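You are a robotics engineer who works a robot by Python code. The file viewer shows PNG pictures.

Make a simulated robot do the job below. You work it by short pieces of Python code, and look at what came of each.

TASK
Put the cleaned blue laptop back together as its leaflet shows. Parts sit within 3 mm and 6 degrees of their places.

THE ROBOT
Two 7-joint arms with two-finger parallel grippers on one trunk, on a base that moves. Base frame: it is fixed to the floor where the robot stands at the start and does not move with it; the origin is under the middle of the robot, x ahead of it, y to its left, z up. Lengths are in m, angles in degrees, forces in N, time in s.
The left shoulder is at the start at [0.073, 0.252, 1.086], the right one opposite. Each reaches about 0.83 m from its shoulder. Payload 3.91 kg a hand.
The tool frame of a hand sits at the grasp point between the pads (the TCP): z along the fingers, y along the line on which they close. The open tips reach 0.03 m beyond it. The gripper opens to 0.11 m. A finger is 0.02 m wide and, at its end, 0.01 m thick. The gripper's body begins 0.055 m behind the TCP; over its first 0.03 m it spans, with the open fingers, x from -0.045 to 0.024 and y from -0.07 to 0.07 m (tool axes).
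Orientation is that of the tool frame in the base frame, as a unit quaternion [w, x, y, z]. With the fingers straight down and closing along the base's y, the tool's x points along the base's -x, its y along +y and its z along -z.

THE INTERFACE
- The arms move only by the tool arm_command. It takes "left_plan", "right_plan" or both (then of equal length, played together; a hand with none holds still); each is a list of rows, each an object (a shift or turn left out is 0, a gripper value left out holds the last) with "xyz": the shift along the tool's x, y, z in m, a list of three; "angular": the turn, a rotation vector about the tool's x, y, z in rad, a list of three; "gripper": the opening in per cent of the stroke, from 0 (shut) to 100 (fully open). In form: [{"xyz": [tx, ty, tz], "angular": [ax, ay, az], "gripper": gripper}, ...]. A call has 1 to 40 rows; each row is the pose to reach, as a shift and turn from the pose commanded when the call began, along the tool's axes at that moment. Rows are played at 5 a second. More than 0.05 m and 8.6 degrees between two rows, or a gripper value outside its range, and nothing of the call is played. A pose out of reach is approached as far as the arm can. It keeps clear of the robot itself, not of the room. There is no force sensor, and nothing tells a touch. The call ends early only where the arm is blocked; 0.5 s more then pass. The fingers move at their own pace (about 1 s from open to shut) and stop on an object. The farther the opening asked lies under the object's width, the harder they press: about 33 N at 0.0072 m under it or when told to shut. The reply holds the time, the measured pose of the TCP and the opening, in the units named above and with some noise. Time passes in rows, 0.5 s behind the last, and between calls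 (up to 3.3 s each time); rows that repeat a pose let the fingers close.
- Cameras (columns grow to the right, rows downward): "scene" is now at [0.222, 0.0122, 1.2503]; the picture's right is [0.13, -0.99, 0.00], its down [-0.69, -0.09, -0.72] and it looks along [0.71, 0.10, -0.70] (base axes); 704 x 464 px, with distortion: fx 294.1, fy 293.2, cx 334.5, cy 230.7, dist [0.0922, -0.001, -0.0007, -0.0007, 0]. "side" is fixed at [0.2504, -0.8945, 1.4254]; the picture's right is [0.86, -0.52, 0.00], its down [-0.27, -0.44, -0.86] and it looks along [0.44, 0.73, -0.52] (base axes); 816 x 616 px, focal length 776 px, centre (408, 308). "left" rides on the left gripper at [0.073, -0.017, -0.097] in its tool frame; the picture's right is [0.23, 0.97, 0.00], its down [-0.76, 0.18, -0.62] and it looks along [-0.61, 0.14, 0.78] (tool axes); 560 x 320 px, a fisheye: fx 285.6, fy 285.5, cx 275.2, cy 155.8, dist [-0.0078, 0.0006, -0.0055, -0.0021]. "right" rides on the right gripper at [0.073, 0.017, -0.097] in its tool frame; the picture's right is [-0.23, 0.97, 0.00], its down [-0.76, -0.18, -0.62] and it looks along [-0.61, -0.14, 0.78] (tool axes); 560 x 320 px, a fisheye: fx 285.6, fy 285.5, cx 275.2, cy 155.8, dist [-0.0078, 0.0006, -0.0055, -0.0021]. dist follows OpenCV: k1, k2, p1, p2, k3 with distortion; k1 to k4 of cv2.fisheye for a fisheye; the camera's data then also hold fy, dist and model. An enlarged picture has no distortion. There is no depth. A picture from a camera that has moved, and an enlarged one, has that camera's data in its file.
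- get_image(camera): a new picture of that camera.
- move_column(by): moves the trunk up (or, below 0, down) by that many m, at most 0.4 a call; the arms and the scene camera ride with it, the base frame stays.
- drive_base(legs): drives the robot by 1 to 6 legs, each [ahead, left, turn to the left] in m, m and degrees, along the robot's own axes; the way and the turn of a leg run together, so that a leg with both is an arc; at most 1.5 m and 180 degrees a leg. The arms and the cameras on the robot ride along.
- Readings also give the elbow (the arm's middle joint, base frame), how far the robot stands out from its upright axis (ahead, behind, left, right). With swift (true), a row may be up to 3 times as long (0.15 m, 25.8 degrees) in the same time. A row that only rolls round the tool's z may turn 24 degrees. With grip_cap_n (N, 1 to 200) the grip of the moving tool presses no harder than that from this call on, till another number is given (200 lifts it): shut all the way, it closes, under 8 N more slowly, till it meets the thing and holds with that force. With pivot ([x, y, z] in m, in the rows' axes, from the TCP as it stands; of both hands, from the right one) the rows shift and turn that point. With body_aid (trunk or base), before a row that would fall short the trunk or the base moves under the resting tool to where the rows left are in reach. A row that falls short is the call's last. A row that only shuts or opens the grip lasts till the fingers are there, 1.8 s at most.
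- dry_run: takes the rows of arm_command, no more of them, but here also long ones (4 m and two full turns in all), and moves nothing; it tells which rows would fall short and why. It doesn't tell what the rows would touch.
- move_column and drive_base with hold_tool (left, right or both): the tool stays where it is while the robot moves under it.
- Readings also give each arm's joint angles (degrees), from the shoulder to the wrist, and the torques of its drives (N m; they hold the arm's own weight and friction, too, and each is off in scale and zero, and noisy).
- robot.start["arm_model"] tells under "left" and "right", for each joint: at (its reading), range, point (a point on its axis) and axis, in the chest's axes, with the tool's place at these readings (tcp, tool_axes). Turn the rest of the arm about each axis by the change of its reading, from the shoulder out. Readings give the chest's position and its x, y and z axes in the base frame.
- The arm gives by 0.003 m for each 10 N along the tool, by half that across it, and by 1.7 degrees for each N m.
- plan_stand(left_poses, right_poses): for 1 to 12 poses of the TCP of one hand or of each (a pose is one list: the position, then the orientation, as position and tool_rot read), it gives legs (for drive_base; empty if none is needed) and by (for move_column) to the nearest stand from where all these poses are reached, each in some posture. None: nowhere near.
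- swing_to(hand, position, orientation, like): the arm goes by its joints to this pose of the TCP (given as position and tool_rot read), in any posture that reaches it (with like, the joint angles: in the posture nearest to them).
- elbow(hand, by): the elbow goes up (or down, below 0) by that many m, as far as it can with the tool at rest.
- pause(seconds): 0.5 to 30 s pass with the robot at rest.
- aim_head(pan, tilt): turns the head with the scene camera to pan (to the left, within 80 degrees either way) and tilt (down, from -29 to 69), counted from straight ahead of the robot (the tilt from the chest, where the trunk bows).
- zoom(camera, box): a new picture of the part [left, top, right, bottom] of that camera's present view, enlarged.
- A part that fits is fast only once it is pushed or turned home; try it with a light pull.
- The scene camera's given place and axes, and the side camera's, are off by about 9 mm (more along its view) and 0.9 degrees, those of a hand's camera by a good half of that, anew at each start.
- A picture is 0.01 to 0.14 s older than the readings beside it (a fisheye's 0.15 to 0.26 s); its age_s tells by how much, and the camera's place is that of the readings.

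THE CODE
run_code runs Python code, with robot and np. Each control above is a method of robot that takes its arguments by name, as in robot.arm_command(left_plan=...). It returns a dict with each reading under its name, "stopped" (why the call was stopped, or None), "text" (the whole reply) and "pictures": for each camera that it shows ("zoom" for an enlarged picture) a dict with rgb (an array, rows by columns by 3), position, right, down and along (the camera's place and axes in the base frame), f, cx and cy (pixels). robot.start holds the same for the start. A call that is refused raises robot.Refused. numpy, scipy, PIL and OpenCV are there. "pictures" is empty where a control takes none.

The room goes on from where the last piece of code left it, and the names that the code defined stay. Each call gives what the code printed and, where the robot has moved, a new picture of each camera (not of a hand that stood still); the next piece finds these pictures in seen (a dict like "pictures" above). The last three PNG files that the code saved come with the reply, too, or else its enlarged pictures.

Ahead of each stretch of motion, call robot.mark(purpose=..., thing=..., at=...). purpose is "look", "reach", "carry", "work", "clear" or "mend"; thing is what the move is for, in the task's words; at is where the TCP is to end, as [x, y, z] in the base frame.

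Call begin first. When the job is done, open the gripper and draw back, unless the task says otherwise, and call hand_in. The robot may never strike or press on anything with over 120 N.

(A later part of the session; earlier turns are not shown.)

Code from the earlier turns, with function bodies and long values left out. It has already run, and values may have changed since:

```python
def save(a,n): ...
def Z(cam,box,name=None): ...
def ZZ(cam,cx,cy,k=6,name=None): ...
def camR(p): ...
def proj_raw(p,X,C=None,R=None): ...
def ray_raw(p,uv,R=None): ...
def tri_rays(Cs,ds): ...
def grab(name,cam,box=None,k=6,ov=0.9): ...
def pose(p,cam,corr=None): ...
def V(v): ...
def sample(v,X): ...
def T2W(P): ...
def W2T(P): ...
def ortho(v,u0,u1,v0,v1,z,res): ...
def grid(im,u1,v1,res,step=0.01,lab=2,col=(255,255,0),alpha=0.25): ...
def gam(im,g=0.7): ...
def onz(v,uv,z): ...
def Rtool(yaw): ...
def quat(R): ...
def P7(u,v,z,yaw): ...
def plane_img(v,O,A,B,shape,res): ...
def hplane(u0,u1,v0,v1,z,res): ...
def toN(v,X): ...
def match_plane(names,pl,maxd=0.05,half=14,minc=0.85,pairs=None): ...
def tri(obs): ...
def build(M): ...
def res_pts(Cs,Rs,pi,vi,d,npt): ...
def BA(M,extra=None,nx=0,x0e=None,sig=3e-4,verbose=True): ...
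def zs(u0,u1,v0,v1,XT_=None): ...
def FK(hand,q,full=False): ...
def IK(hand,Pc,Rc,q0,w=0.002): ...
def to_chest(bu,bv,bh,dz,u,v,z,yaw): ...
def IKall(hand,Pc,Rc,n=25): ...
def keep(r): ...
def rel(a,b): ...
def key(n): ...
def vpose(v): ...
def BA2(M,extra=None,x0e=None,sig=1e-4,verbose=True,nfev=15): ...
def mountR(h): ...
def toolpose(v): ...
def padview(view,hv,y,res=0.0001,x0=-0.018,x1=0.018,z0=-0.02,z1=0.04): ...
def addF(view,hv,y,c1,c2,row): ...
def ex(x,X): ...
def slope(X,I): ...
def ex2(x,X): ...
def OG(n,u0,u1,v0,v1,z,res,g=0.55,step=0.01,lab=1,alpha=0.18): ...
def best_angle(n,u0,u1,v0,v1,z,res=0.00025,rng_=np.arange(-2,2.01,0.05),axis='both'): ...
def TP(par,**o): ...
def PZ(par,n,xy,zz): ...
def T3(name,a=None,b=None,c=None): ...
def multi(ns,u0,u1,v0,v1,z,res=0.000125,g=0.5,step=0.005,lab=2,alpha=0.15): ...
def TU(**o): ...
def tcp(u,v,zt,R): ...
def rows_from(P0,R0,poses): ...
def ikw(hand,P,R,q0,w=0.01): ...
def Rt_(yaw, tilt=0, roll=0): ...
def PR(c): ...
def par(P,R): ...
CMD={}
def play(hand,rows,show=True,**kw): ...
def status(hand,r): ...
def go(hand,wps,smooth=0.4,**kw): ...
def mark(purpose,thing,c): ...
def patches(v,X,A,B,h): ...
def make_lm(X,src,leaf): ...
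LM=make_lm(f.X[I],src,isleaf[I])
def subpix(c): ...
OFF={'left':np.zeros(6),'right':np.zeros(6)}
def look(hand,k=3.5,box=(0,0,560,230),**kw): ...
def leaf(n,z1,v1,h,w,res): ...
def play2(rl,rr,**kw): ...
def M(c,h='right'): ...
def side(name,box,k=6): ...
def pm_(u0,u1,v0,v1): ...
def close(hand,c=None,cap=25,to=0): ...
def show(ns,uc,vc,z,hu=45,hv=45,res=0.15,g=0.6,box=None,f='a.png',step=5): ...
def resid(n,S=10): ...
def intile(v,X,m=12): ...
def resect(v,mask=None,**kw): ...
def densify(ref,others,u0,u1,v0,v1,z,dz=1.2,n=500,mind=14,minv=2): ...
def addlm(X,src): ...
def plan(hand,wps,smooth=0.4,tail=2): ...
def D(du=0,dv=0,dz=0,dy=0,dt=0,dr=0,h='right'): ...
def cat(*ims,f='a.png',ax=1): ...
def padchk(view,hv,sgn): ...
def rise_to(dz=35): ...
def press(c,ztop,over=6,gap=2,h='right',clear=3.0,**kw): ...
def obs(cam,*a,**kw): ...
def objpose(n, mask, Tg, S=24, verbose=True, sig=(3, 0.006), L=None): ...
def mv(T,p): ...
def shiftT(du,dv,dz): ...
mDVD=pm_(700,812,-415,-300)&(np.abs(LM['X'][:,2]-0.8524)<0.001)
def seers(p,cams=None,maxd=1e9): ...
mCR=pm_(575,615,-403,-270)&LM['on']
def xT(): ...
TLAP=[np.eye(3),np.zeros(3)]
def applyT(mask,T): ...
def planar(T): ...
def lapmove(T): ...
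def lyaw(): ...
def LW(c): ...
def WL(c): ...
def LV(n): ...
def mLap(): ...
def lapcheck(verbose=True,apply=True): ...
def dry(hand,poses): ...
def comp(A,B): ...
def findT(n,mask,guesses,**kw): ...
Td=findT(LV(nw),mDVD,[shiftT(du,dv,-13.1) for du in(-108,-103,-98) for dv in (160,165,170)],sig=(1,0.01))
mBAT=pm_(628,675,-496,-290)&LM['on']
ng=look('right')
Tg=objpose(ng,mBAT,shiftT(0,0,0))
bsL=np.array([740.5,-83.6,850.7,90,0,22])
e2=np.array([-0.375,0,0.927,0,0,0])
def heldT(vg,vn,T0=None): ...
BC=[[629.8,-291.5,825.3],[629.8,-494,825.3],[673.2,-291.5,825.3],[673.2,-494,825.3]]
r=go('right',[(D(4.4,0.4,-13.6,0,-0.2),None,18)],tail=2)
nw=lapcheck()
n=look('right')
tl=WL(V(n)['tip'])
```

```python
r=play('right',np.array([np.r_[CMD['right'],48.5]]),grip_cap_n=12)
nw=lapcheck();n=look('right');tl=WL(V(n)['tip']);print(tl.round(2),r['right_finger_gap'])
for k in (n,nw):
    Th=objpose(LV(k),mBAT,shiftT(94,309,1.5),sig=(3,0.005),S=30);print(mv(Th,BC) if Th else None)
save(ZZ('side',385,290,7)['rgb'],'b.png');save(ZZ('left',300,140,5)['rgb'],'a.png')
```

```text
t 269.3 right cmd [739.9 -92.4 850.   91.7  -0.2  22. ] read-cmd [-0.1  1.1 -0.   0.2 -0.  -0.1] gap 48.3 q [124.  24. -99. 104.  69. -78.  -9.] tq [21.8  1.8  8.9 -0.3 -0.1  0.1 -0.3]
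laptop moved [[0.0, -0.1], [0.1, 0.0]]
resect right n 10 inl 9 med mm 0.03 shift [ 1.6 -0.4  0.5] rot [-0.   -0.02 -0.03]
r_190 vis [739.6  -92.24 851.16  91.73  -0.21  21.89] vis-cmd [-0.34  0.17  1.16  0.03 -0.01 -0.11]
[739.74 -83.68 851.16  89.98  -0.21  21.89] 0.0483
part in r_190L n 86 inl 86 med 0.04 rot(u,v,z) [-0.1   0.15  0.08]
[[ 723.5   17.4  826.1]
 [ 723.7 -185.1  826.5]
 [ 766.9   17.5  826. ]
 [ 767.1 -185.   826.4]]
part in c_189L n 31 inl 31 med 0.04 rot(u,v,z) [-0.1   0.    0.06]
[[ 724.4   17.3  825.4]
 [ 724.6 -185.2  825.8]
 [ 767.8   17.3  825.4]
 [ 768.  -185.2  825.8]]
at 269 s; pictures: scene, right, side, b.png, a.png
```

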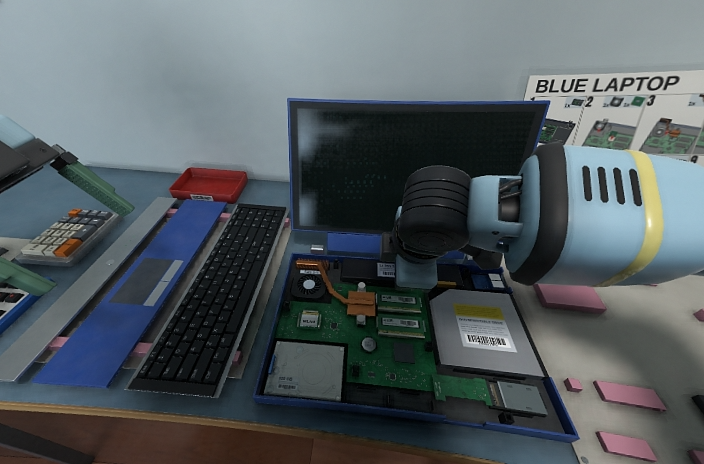

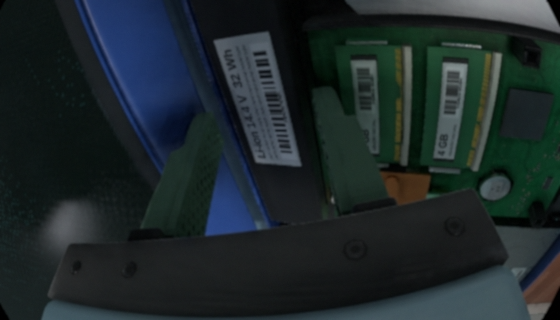

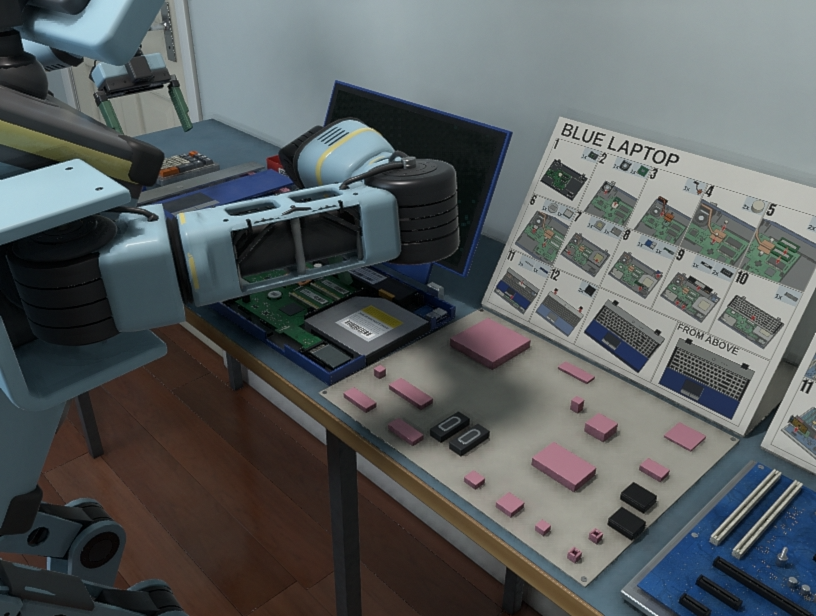

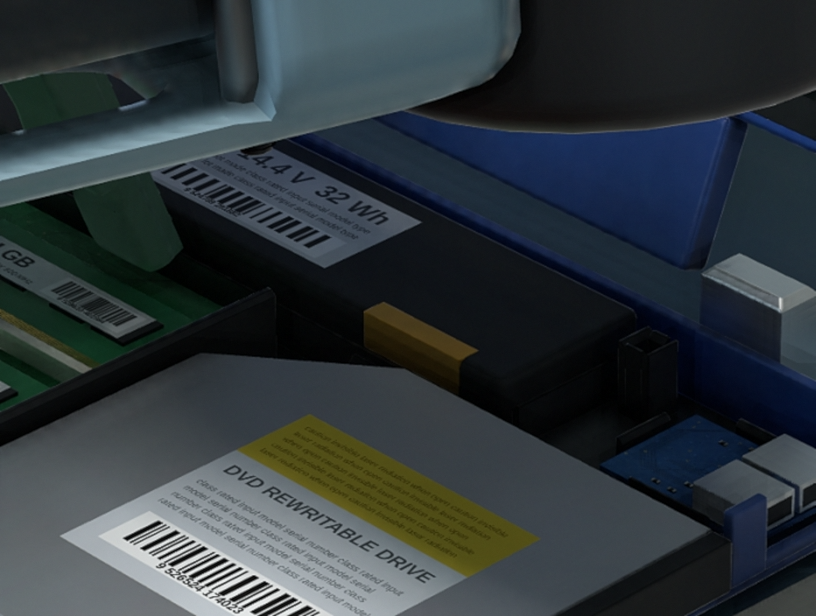

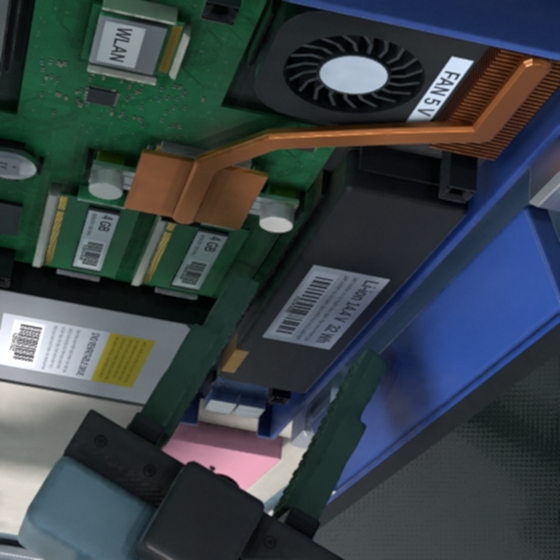

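```python
Tb=objpose(LV(n),mBAT,shiftT(94,309,1.2),sig=(0.3,0.005))
print(seers([583,-457,836])[:12]);print(seers([544,-54,830])[:14])
ims=[show([k],583,-457,836.6,hu=36,hv=38,res=0.12,g=0.55,f=None) for k in ('r_182','r_64','r_10')]
cat(*ims,ax=1,f='a.png')
ims=[show([k],547,-54,826.5,hu=24,hv=72,res=0.11,g=0.5,f=None) for k in ('r_87','r_62',LV('c_183'))]
cat(*ims,ax=0,f='b.png')
```

```text
part in r_190L n 86 inl 86 med 0.04 rot(u,v,z) [-0.09  0.11  0.08]
[('r_184', 133, [46, -6, 125]), ('r_182', 145, [48, -6, 137]), ('r_64', 147, [-65, -25, 130]), ('r_74', 157, [-64, 60, 131]), ('r_10', 179, [-109, -48, 134]), ('r_95', 181, [-79, -110, 120]), ('r_92', 183, [-80, -111, 123]), ('r_133', 207, [25, -148, 143]), ('r_131', 209, [24, -147, 147]), ('r_84', 222, [-114, -140, 129]), ('r_43', 241, [-83, -183, 133]), ('r_56', 255, [-119, -182, 134])]
[('r_87', 142, [-3, 45, 135]), ('r_62', 145, [32, 57, 130]), ('r_63', 146, [32, 58, 130]), ('r_105', 151, [2, 56, 141]), ('r_108', 153, [1, 57, 142]), ('r_60', 157, [32, 58, 143]), ('r_21', 173, [113, -33, 128]), ('r_23', 173, [113, -33, 128]), ('r_16', 174, [113, -33, 128]), ('r_13', 180, [112, -33, 137]), ('r_77', 184, [83, -93, 135]), ('r_97', 196, [28, 138, 137]), ('r_72', 202, [126, -94, 128]), ('r_67', 208, [125, -94, 138])]
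at 269 s; pictures: a.png, b.png
```

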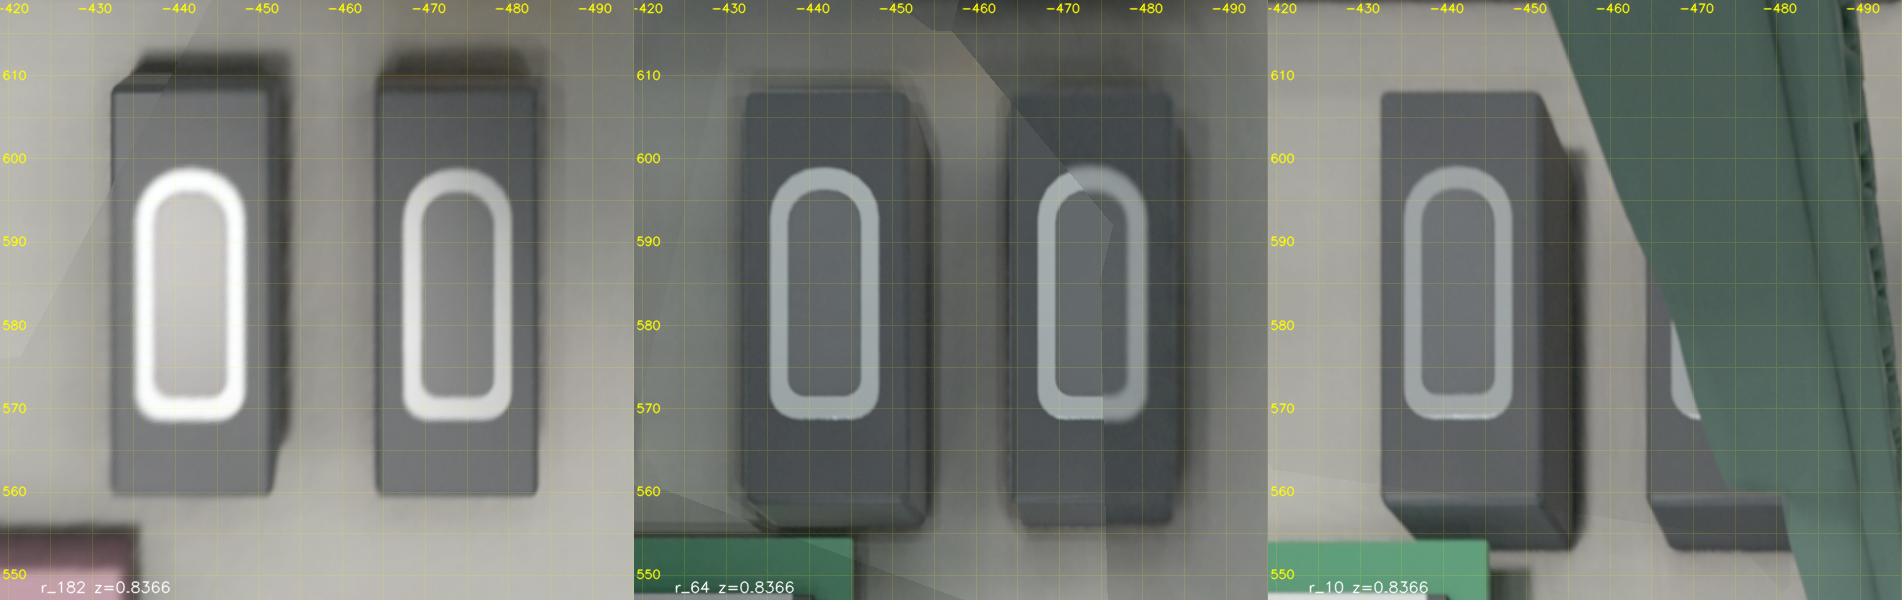

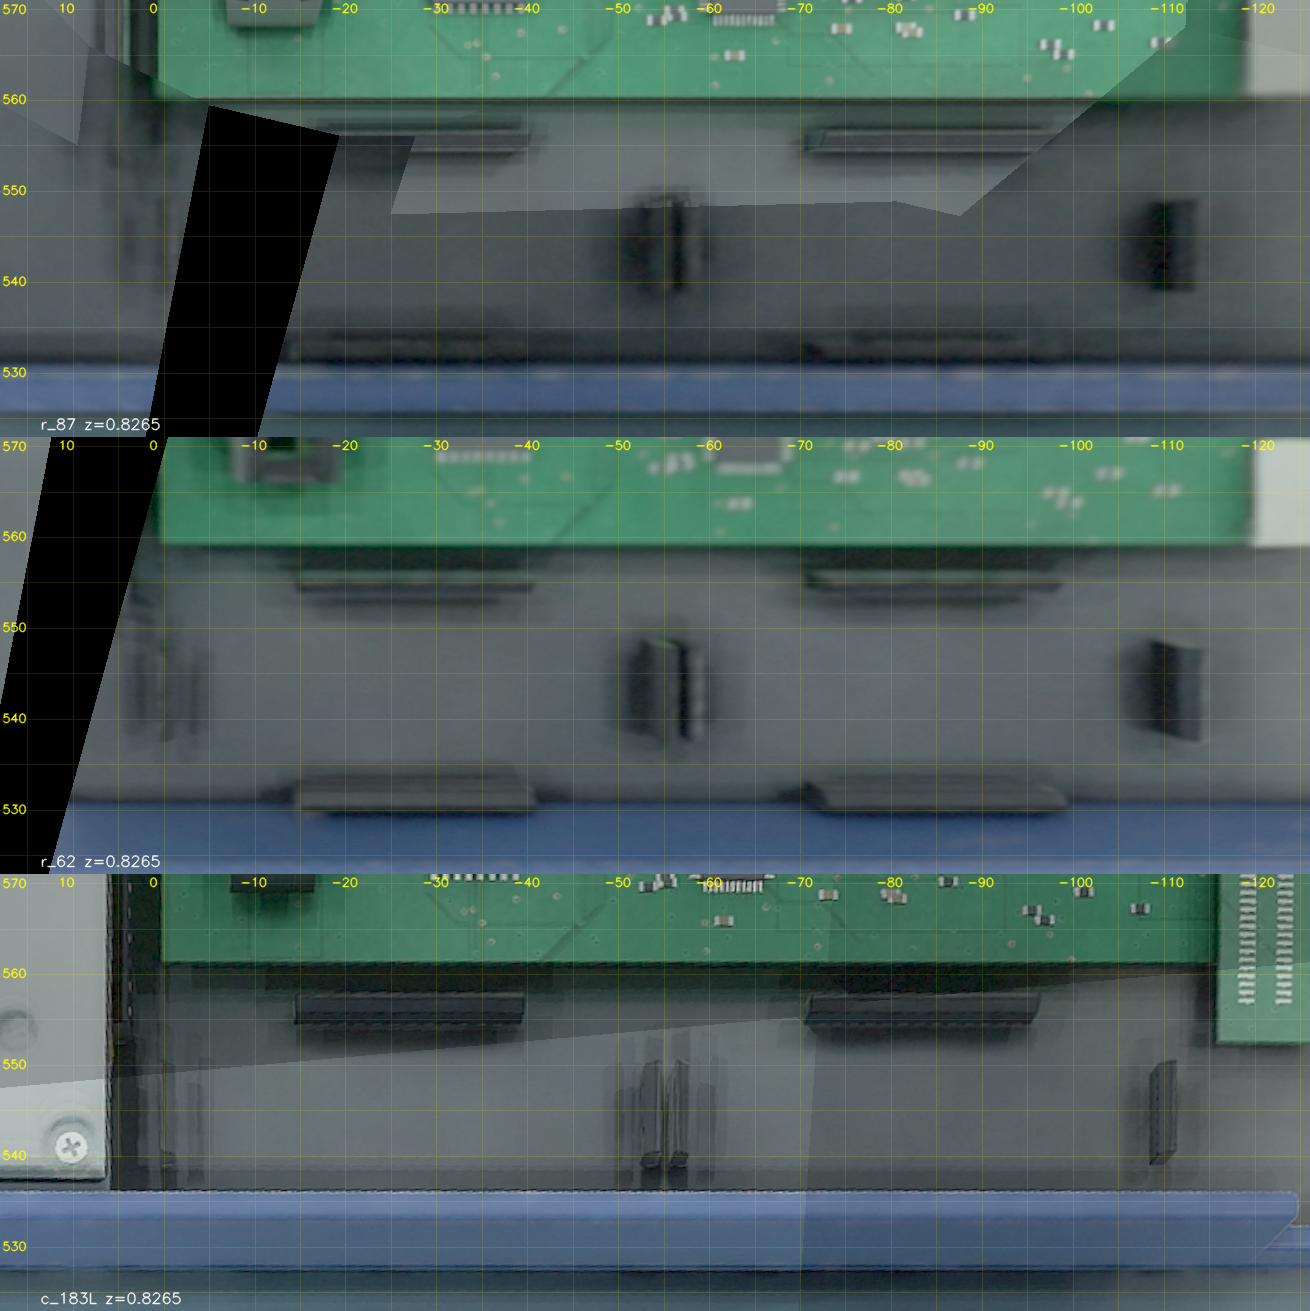

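```python
p=ZZ('side',708,269,30)['rgb'];q=ZZ('side',680,303,26)['rgb']
save(gam(p,0.6),'a.png');save(gam(q,0.6),'b.png')
for nm in ('side0','side1','scene0','scene1','right0','right1','r_1','r_2','r_3'):
    v=V(nm);print(nm,len(v['tiles']),(W2T(vpose(v)[0])*1000).round(0))
```

```text
side0 36 [  45. -931. 1433.]
side1 12 [  45. -931. 1433.]
scene0 35 [ 216.  -42. 1258.]
scene1 35 [ 404.  -19. 1258.]
right0 18 [ 293. -348. 1189.]
right1 21 [ 545. -302. 1189.]
r_1 24 [ 699. -641. 1098.]
r_2 10 [ 761. -712.  979.]
r_3 10 [ 759. -671.  962.]
at 269 s; pictures: a.png, b.png
```

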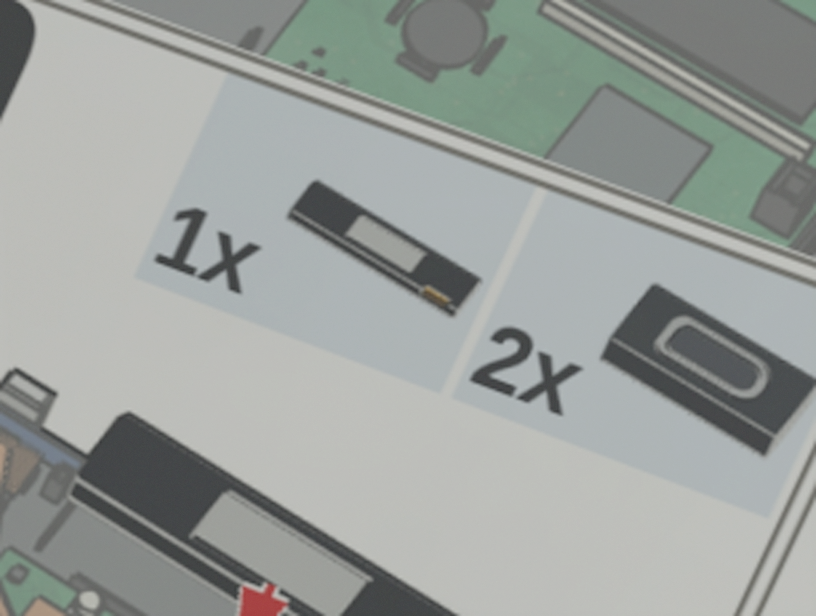

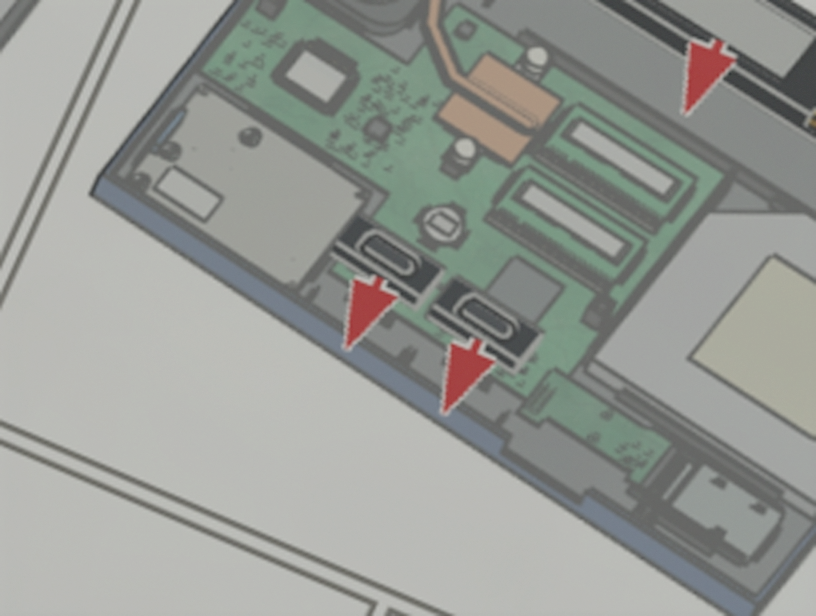

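```python
applyT(mBAT,comp(TLAP,Tb));LM['on']|=mBAT
mark('clear','battery',LW(bsL+e2*40))
OFF['right']=np.array([-0.6,0.0,1.6,0.1,0,0.0])
sg=[583.9,-441.9,833.6,90,0,0]
rows=plan('right',[(CMD['right']+e2*22,None,50),(CMD['right']+e2*45+[-8,-25,0,0,0,-2],None,120),(M([592,-425,885,90,0,0]),60,200),(M([583.9,-441.9,865,90,0,0]),60,110),(M([583.9,-441.9,846,90,0,0]),60,55)])
play('right',rows[:4],show=False) if False else None
mark('reach','speaker',sg)
r=play('right',rows)
n=look('right')
show([n],578,-457,836.6,hu=48,hv=45,res=0.12,g=0.55,box=[(583.9,-441.9,48.7,19.6),(583.9,-473.9,48.7,19.6)])
```

```text
t 273.1 right cmd [ 584.5 -441.9  844.4   89.9    0.     0. ] read-cmd [-0.4 -0.8  0.5  0.1 -0.1 -0.1] gap 59.5 q [121.  83. -96. 121.  88. -86. -53.] tq [11.3  1.3  8.  -0.   0.2  0.  -0.3]
resect right n 17 inl 17 med mm 0.08 shift [ 0.9  0.5 -0.2] rot [ 0.02 -0.01 -0.1 ]
r_191 vis [ 583.78 -441.45  845.76   89.94   -0.02    0.05] vis-cmd [-0.72  0.45  1.36  0.04 -0.02  0.05]
at 273 s; pictures: scene, right, side, a.png
```

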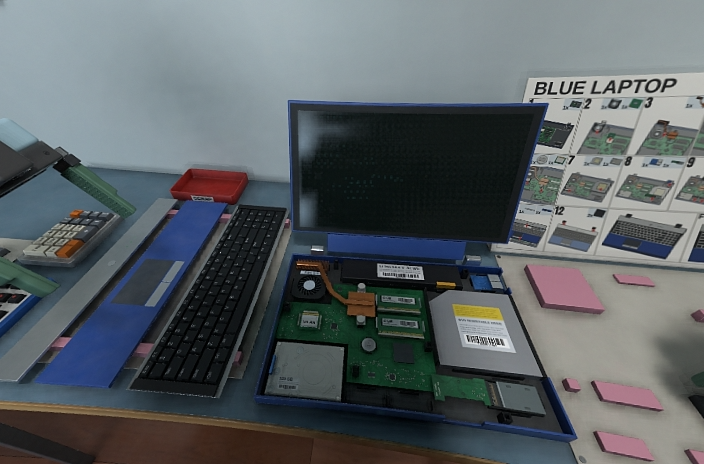

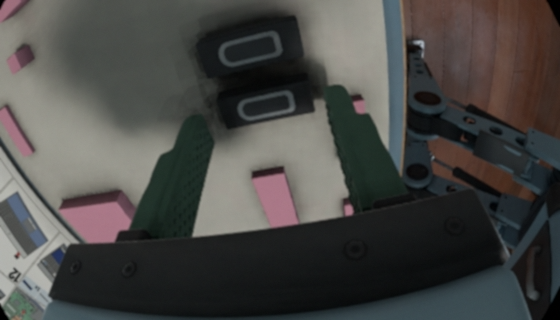

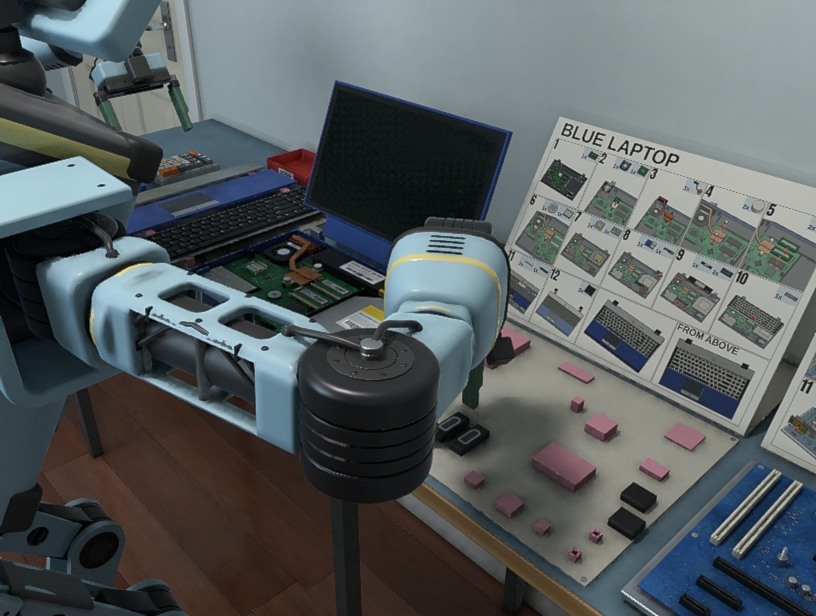

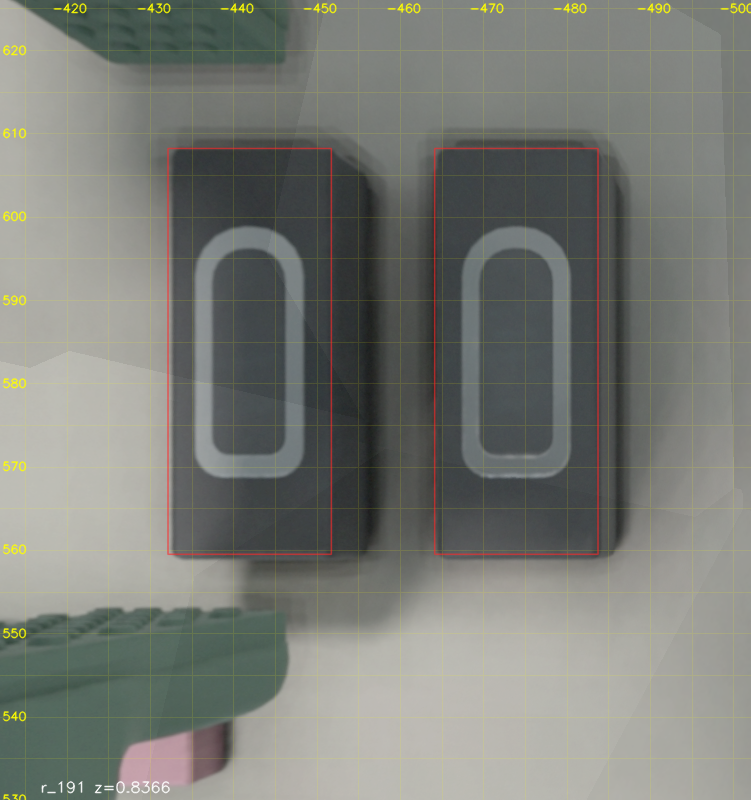

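```python
go('right',[(M([583.8,-442.6,833.6,90,0,0]),55,30)],tail=1)
print('gap',close('right',cap=15))
ng=look('right')
show([ng],578,-457,836.6,hu=48,hv=45,res=0.12,g=0.55,box=[(583.9,-441.9,48.7,19.6),(583.9,-473.9,48.7,19.6)])
```

```text
t 274.6 right cmd [ 584.5 -443.   832.2   90.     0.    -0.1] read-cmd [ 1.   0.8  0.5 -0.  -0.1  0.1] gap 55.3 q [120.  83. -96. 120.  86. -84. -53.] tq [10.2  1.2  8.2  0.   0.2  0.2 -0.3]
t 275.5 right cmd [ 584.5 -443.   832.2   90.     0.    -0.1] read-cmd [ 1.   0.8  0.4 -0.  -0.1  0.1] gap 49.1 q [120.  83. -96. 120.  86. -84. -53.] tq [10.5  1.4  8.1 -0.1  0.2  0.1 -0.4]
gap 49.099999999999994
resect right n 12 inl 12 med mm 0.09 shift [-0.1  0.4  0.5] rot [ 0.03 -0.05  0.  ]
r_192 vis [ 583.71 -443.13  833.82   89.93   -0.14    0.06] vis-cmd [-0.81 -0.08  1.58 -0.03 -0.17  0.12]
at 276 s; pictures: scene, right, side, a.png
```

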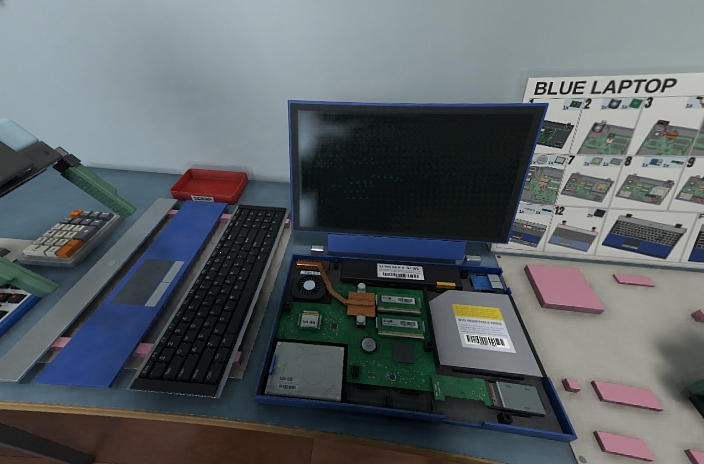

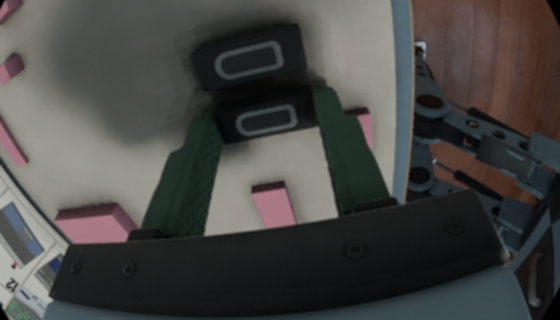

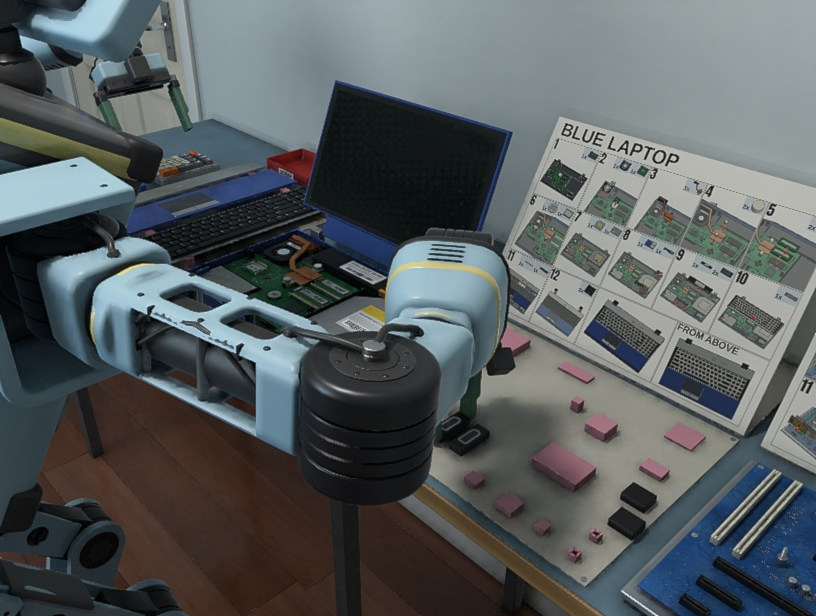

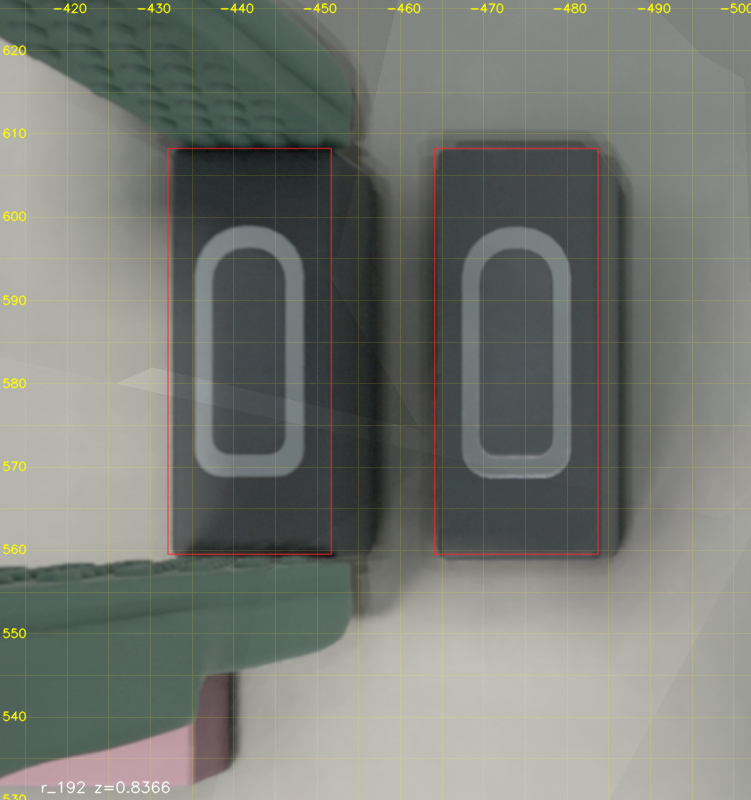

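```python
LM['on']&=~pm_(556,612,-486,-430)
sB=np.array([542.7,-82.9,836.8,0,0,0]);mark('carry','speaker',LW(sB))
OFF['right']=np.array([-0.6,0.5,1.7,0.1,0,0.0])
r=go('right',[(D(dz=28),None,70),(M([580,-410,880,80,0,0]),None,140),(M(LW(sB+[3,-20,42,3,0,0])),None,200),(M(LW(sB+[0.6,0,26,0,0,0])),None,80),(M(LW(sB+[0.3,0,9,0,0,0])),None,45)])
nw=lapcheck();n=look('right');tl=WL(V(n)['tip']);print(tl.round(2),r['right_finger_gap'])
ims=[show([LV(k)],546,-83,tl[2]+2.8,hu=24,hv=46,res=0.1,g=0.5,f=None,box=[(543.9,-83,19.6,49)]) for k in (n,nw)]
cat(*ims,ax=0)
```

```text
t 279.8 right cmd [543.5 -98.  844.1   1.7   0.    0. ] read-cmd [-0.3 -0.6 -0.3  0.2 -0.1  0.1] gap 49.0 q [ 125.   27. -100.  127.   89.  -82.   97.] tq [18.1  1.   7.7 -0.1  0.3  0.1 -0.4]
laptop moved [[0.0, 0.0], [-0.0, -0.1]]
resect right n 65 inl 58 med mm 0.06 shift [-1.   0.5 -0.2] rot [-0.01 -0.03 -0.1 ]
r_194 vis [543.12 -97.49 845.43   1.64  -0.19   0.1 ] vis-cmd [-0.41  0.5   1.33 -0.01 -0.19  0.1 ]
[543.19 -82.91 845.43  -0.11  -0.19   0.1 ] 0.049
at 280 s; pictures: scene, right, side, a.png
```

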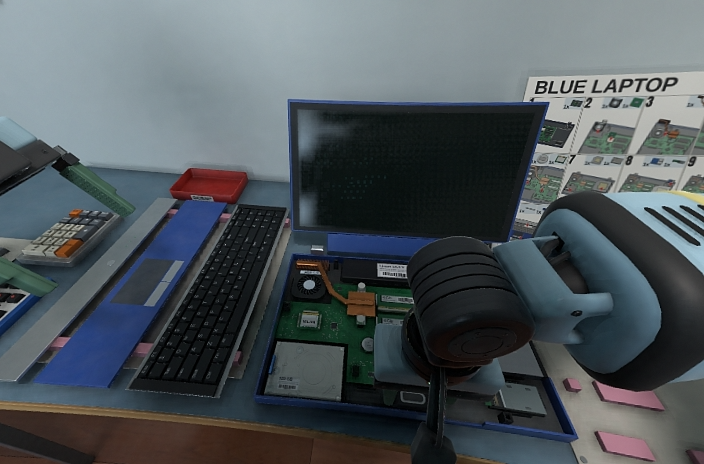

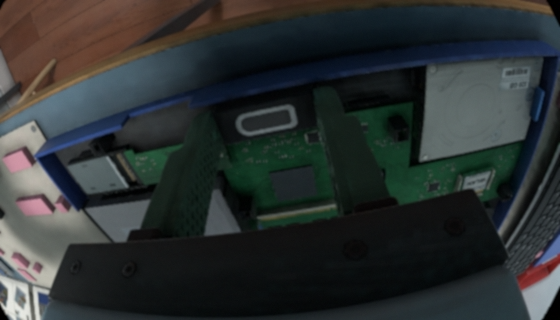

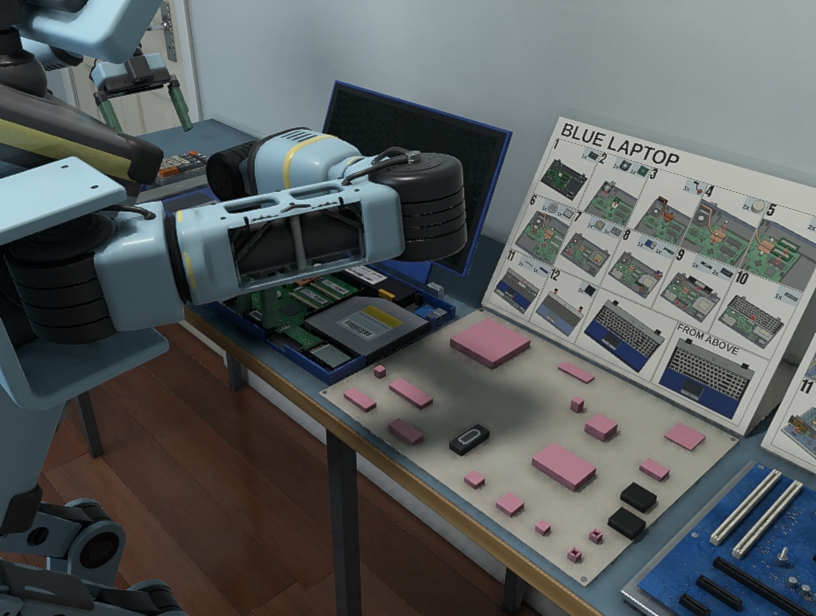

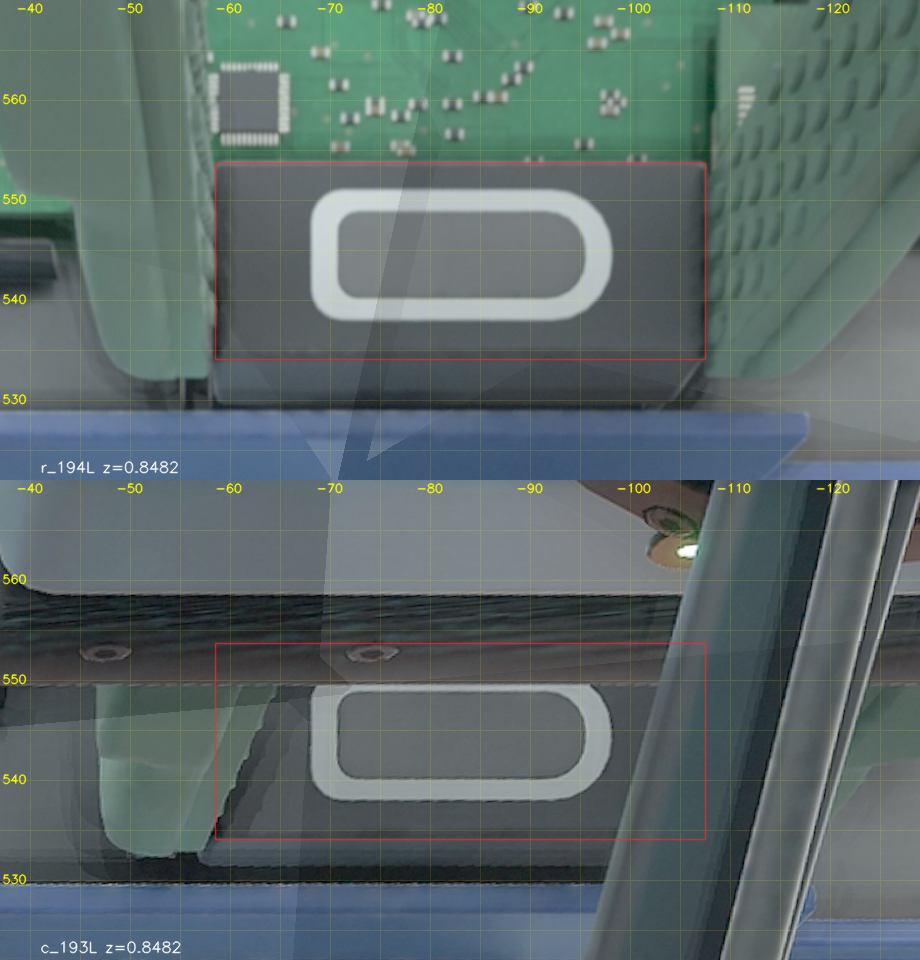

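```python
r=go('right',[(D(-0.5,0,-8.5),None,18)],tail=1)
r=play('right',np.array([np.r_[CMD['right'],54]]))
nw=lapcheck();n=look('right');tl=WL(V(n)['tip']);print(tl.round(2),r['right_finger_gap'])
ns=obs('side',520,570,-130,-50,z=835)
ims=[show([LV(k)],546,-83,837.8,hu=24,hv=46,res=0.1,g=0.5,f=None,box=[(543.9,-83,19.6,49)]) for k in (n,nw)]
cat(*ims,ax=0)
```

```text
t 281.3 right cmd [543.  -98.  835.6   1.7   0.    0. ] read-cmd [-0.4  0.1  0.   0.2 -0.1  0.1] gap 49.0 q [ 124.   27. -100.  127.   88.  -81.   98.] tq [17.6  1.7  7.8 -0.2  0.3  0.1 -0.4]
t 281.9 right cmd [543.  -98.  835.6   1.7   0.    0. ] read-cmd [-0.4  0.1  0.1  0.2 -0.1  0.1] gap 53.9 q [ 124.   27. -100.  127.   88.  -81.   98.] tq [17.5  1.3  7.6 -0.2  0.3  0.1 -0.4]
laptop moved [[0.0, 0.0], [-0.0, -0.1]]
resect right n 55 inl 53 med mm 0.06 shift [-1.7  1.4  0.5] rot [ 0.02 -0.1  -0.04]
r_196 vis [542.33 -96.95 837.17   1.7   -0.14   0.1 ] vis-cmd [-0.7   1.03  1.57  0.05 -0.14  0.1 ]
[542.41 -82.35 837.17  -0.05  -0.14   0.1 ] 0.0539
at 282 s; pictures: scene, right, side, a.png
```

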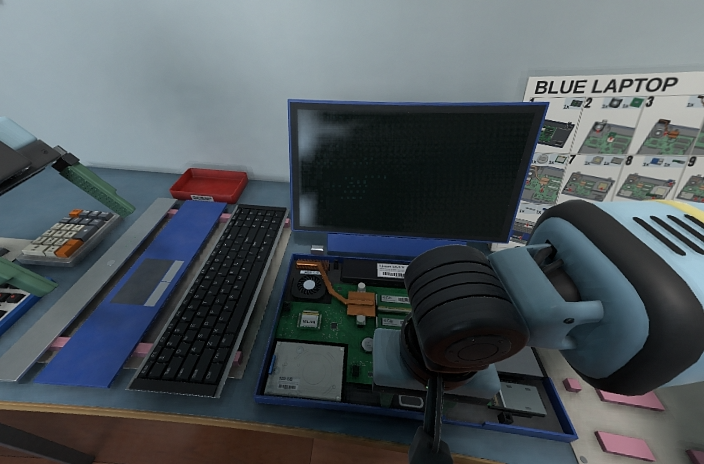

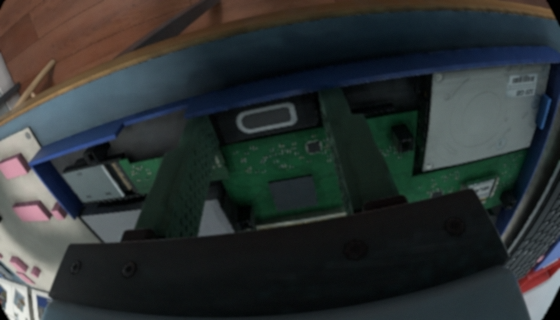

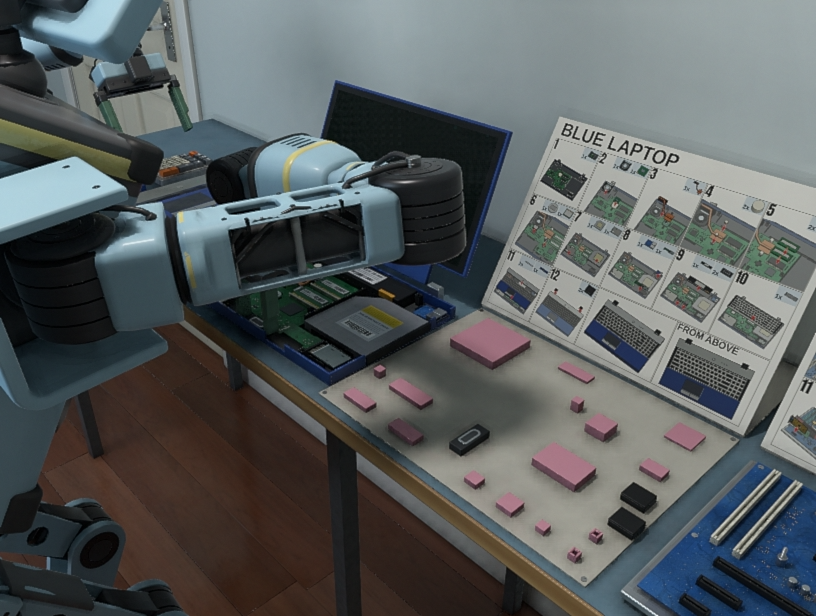

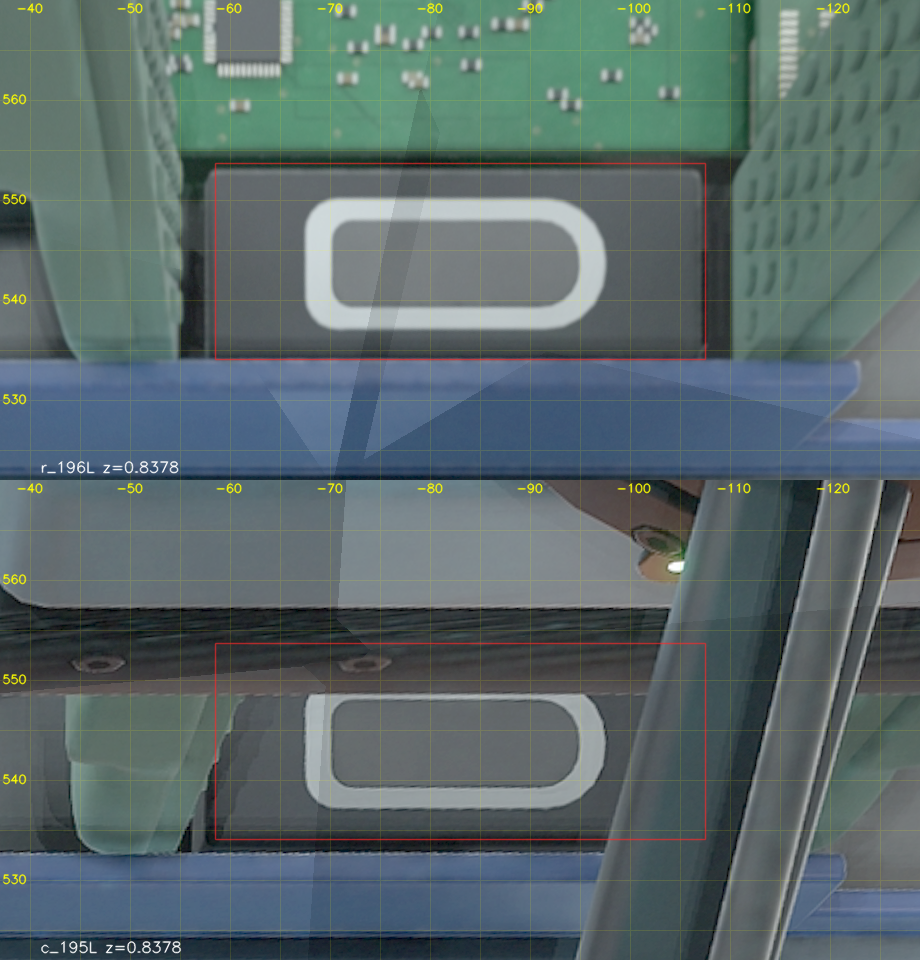

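```python
mark('clear','speaker',LW(sB+[0,0,40,0,0,0]))
OFF['right']=np.array([-0.75,0.2,1.5,0.0,-0.1,0.1])
sg=[583.8,-473.9,833.6,90,0,0];mark('reach','speaker',sg)
r=go('right',[(D(dz=24),None,70),(D(3,-25,44,5),None,130),(M([582,-450,880,86,0,0]),59,210),(M([583.8,-473.9,862,90,0,0]),59,100),(M([583.8,-473.9,845,90,0,0]),59,55)])
n=look('right');nw=lapcheck()
a=show([n],578,-470,836.6,hu=48,hv=35,res=0.12,g=0.55,box=[(583.8,-473.9,49,19.6)],f=None)
b=show([LV(nw)],546,-55,837.8,hu=24,hv=66,res=0.12,g=0.5,f=None,box=[(543.9,-83,19.6,49),(543.9,-26.9,19.6,49)])
cat(a,b,ax=0)
```

```text
t 286.0 right cmd [ 584.6 -474.1  843.5   90.     0.1   -0.1] read-cmd [-0.8  1.1 -0.5 -0.1 -0.1 -0.1] gap 58.3 q [120.  86. -94. 117.  88. -86. -59.] tq [10.4  1.2  8.2  0.2  0.2  0.1 -0.3]
resect right n 8 inl 8 med mm 0.04 shift [-0.8 -0.1  0.8] rot [ 0.03 -0.01  0.01]
r_198 vis [ 583.81 -473.68  844.39   89.82    0.16   -0.02] vis-cmd [-0.74  0.42  0.89 -0.18  0.06  0.08]
laptop moved [[0.0, -0.1], [0.2, 0.0]]
at 286 s; pictures: scene, right, side, a.png
```

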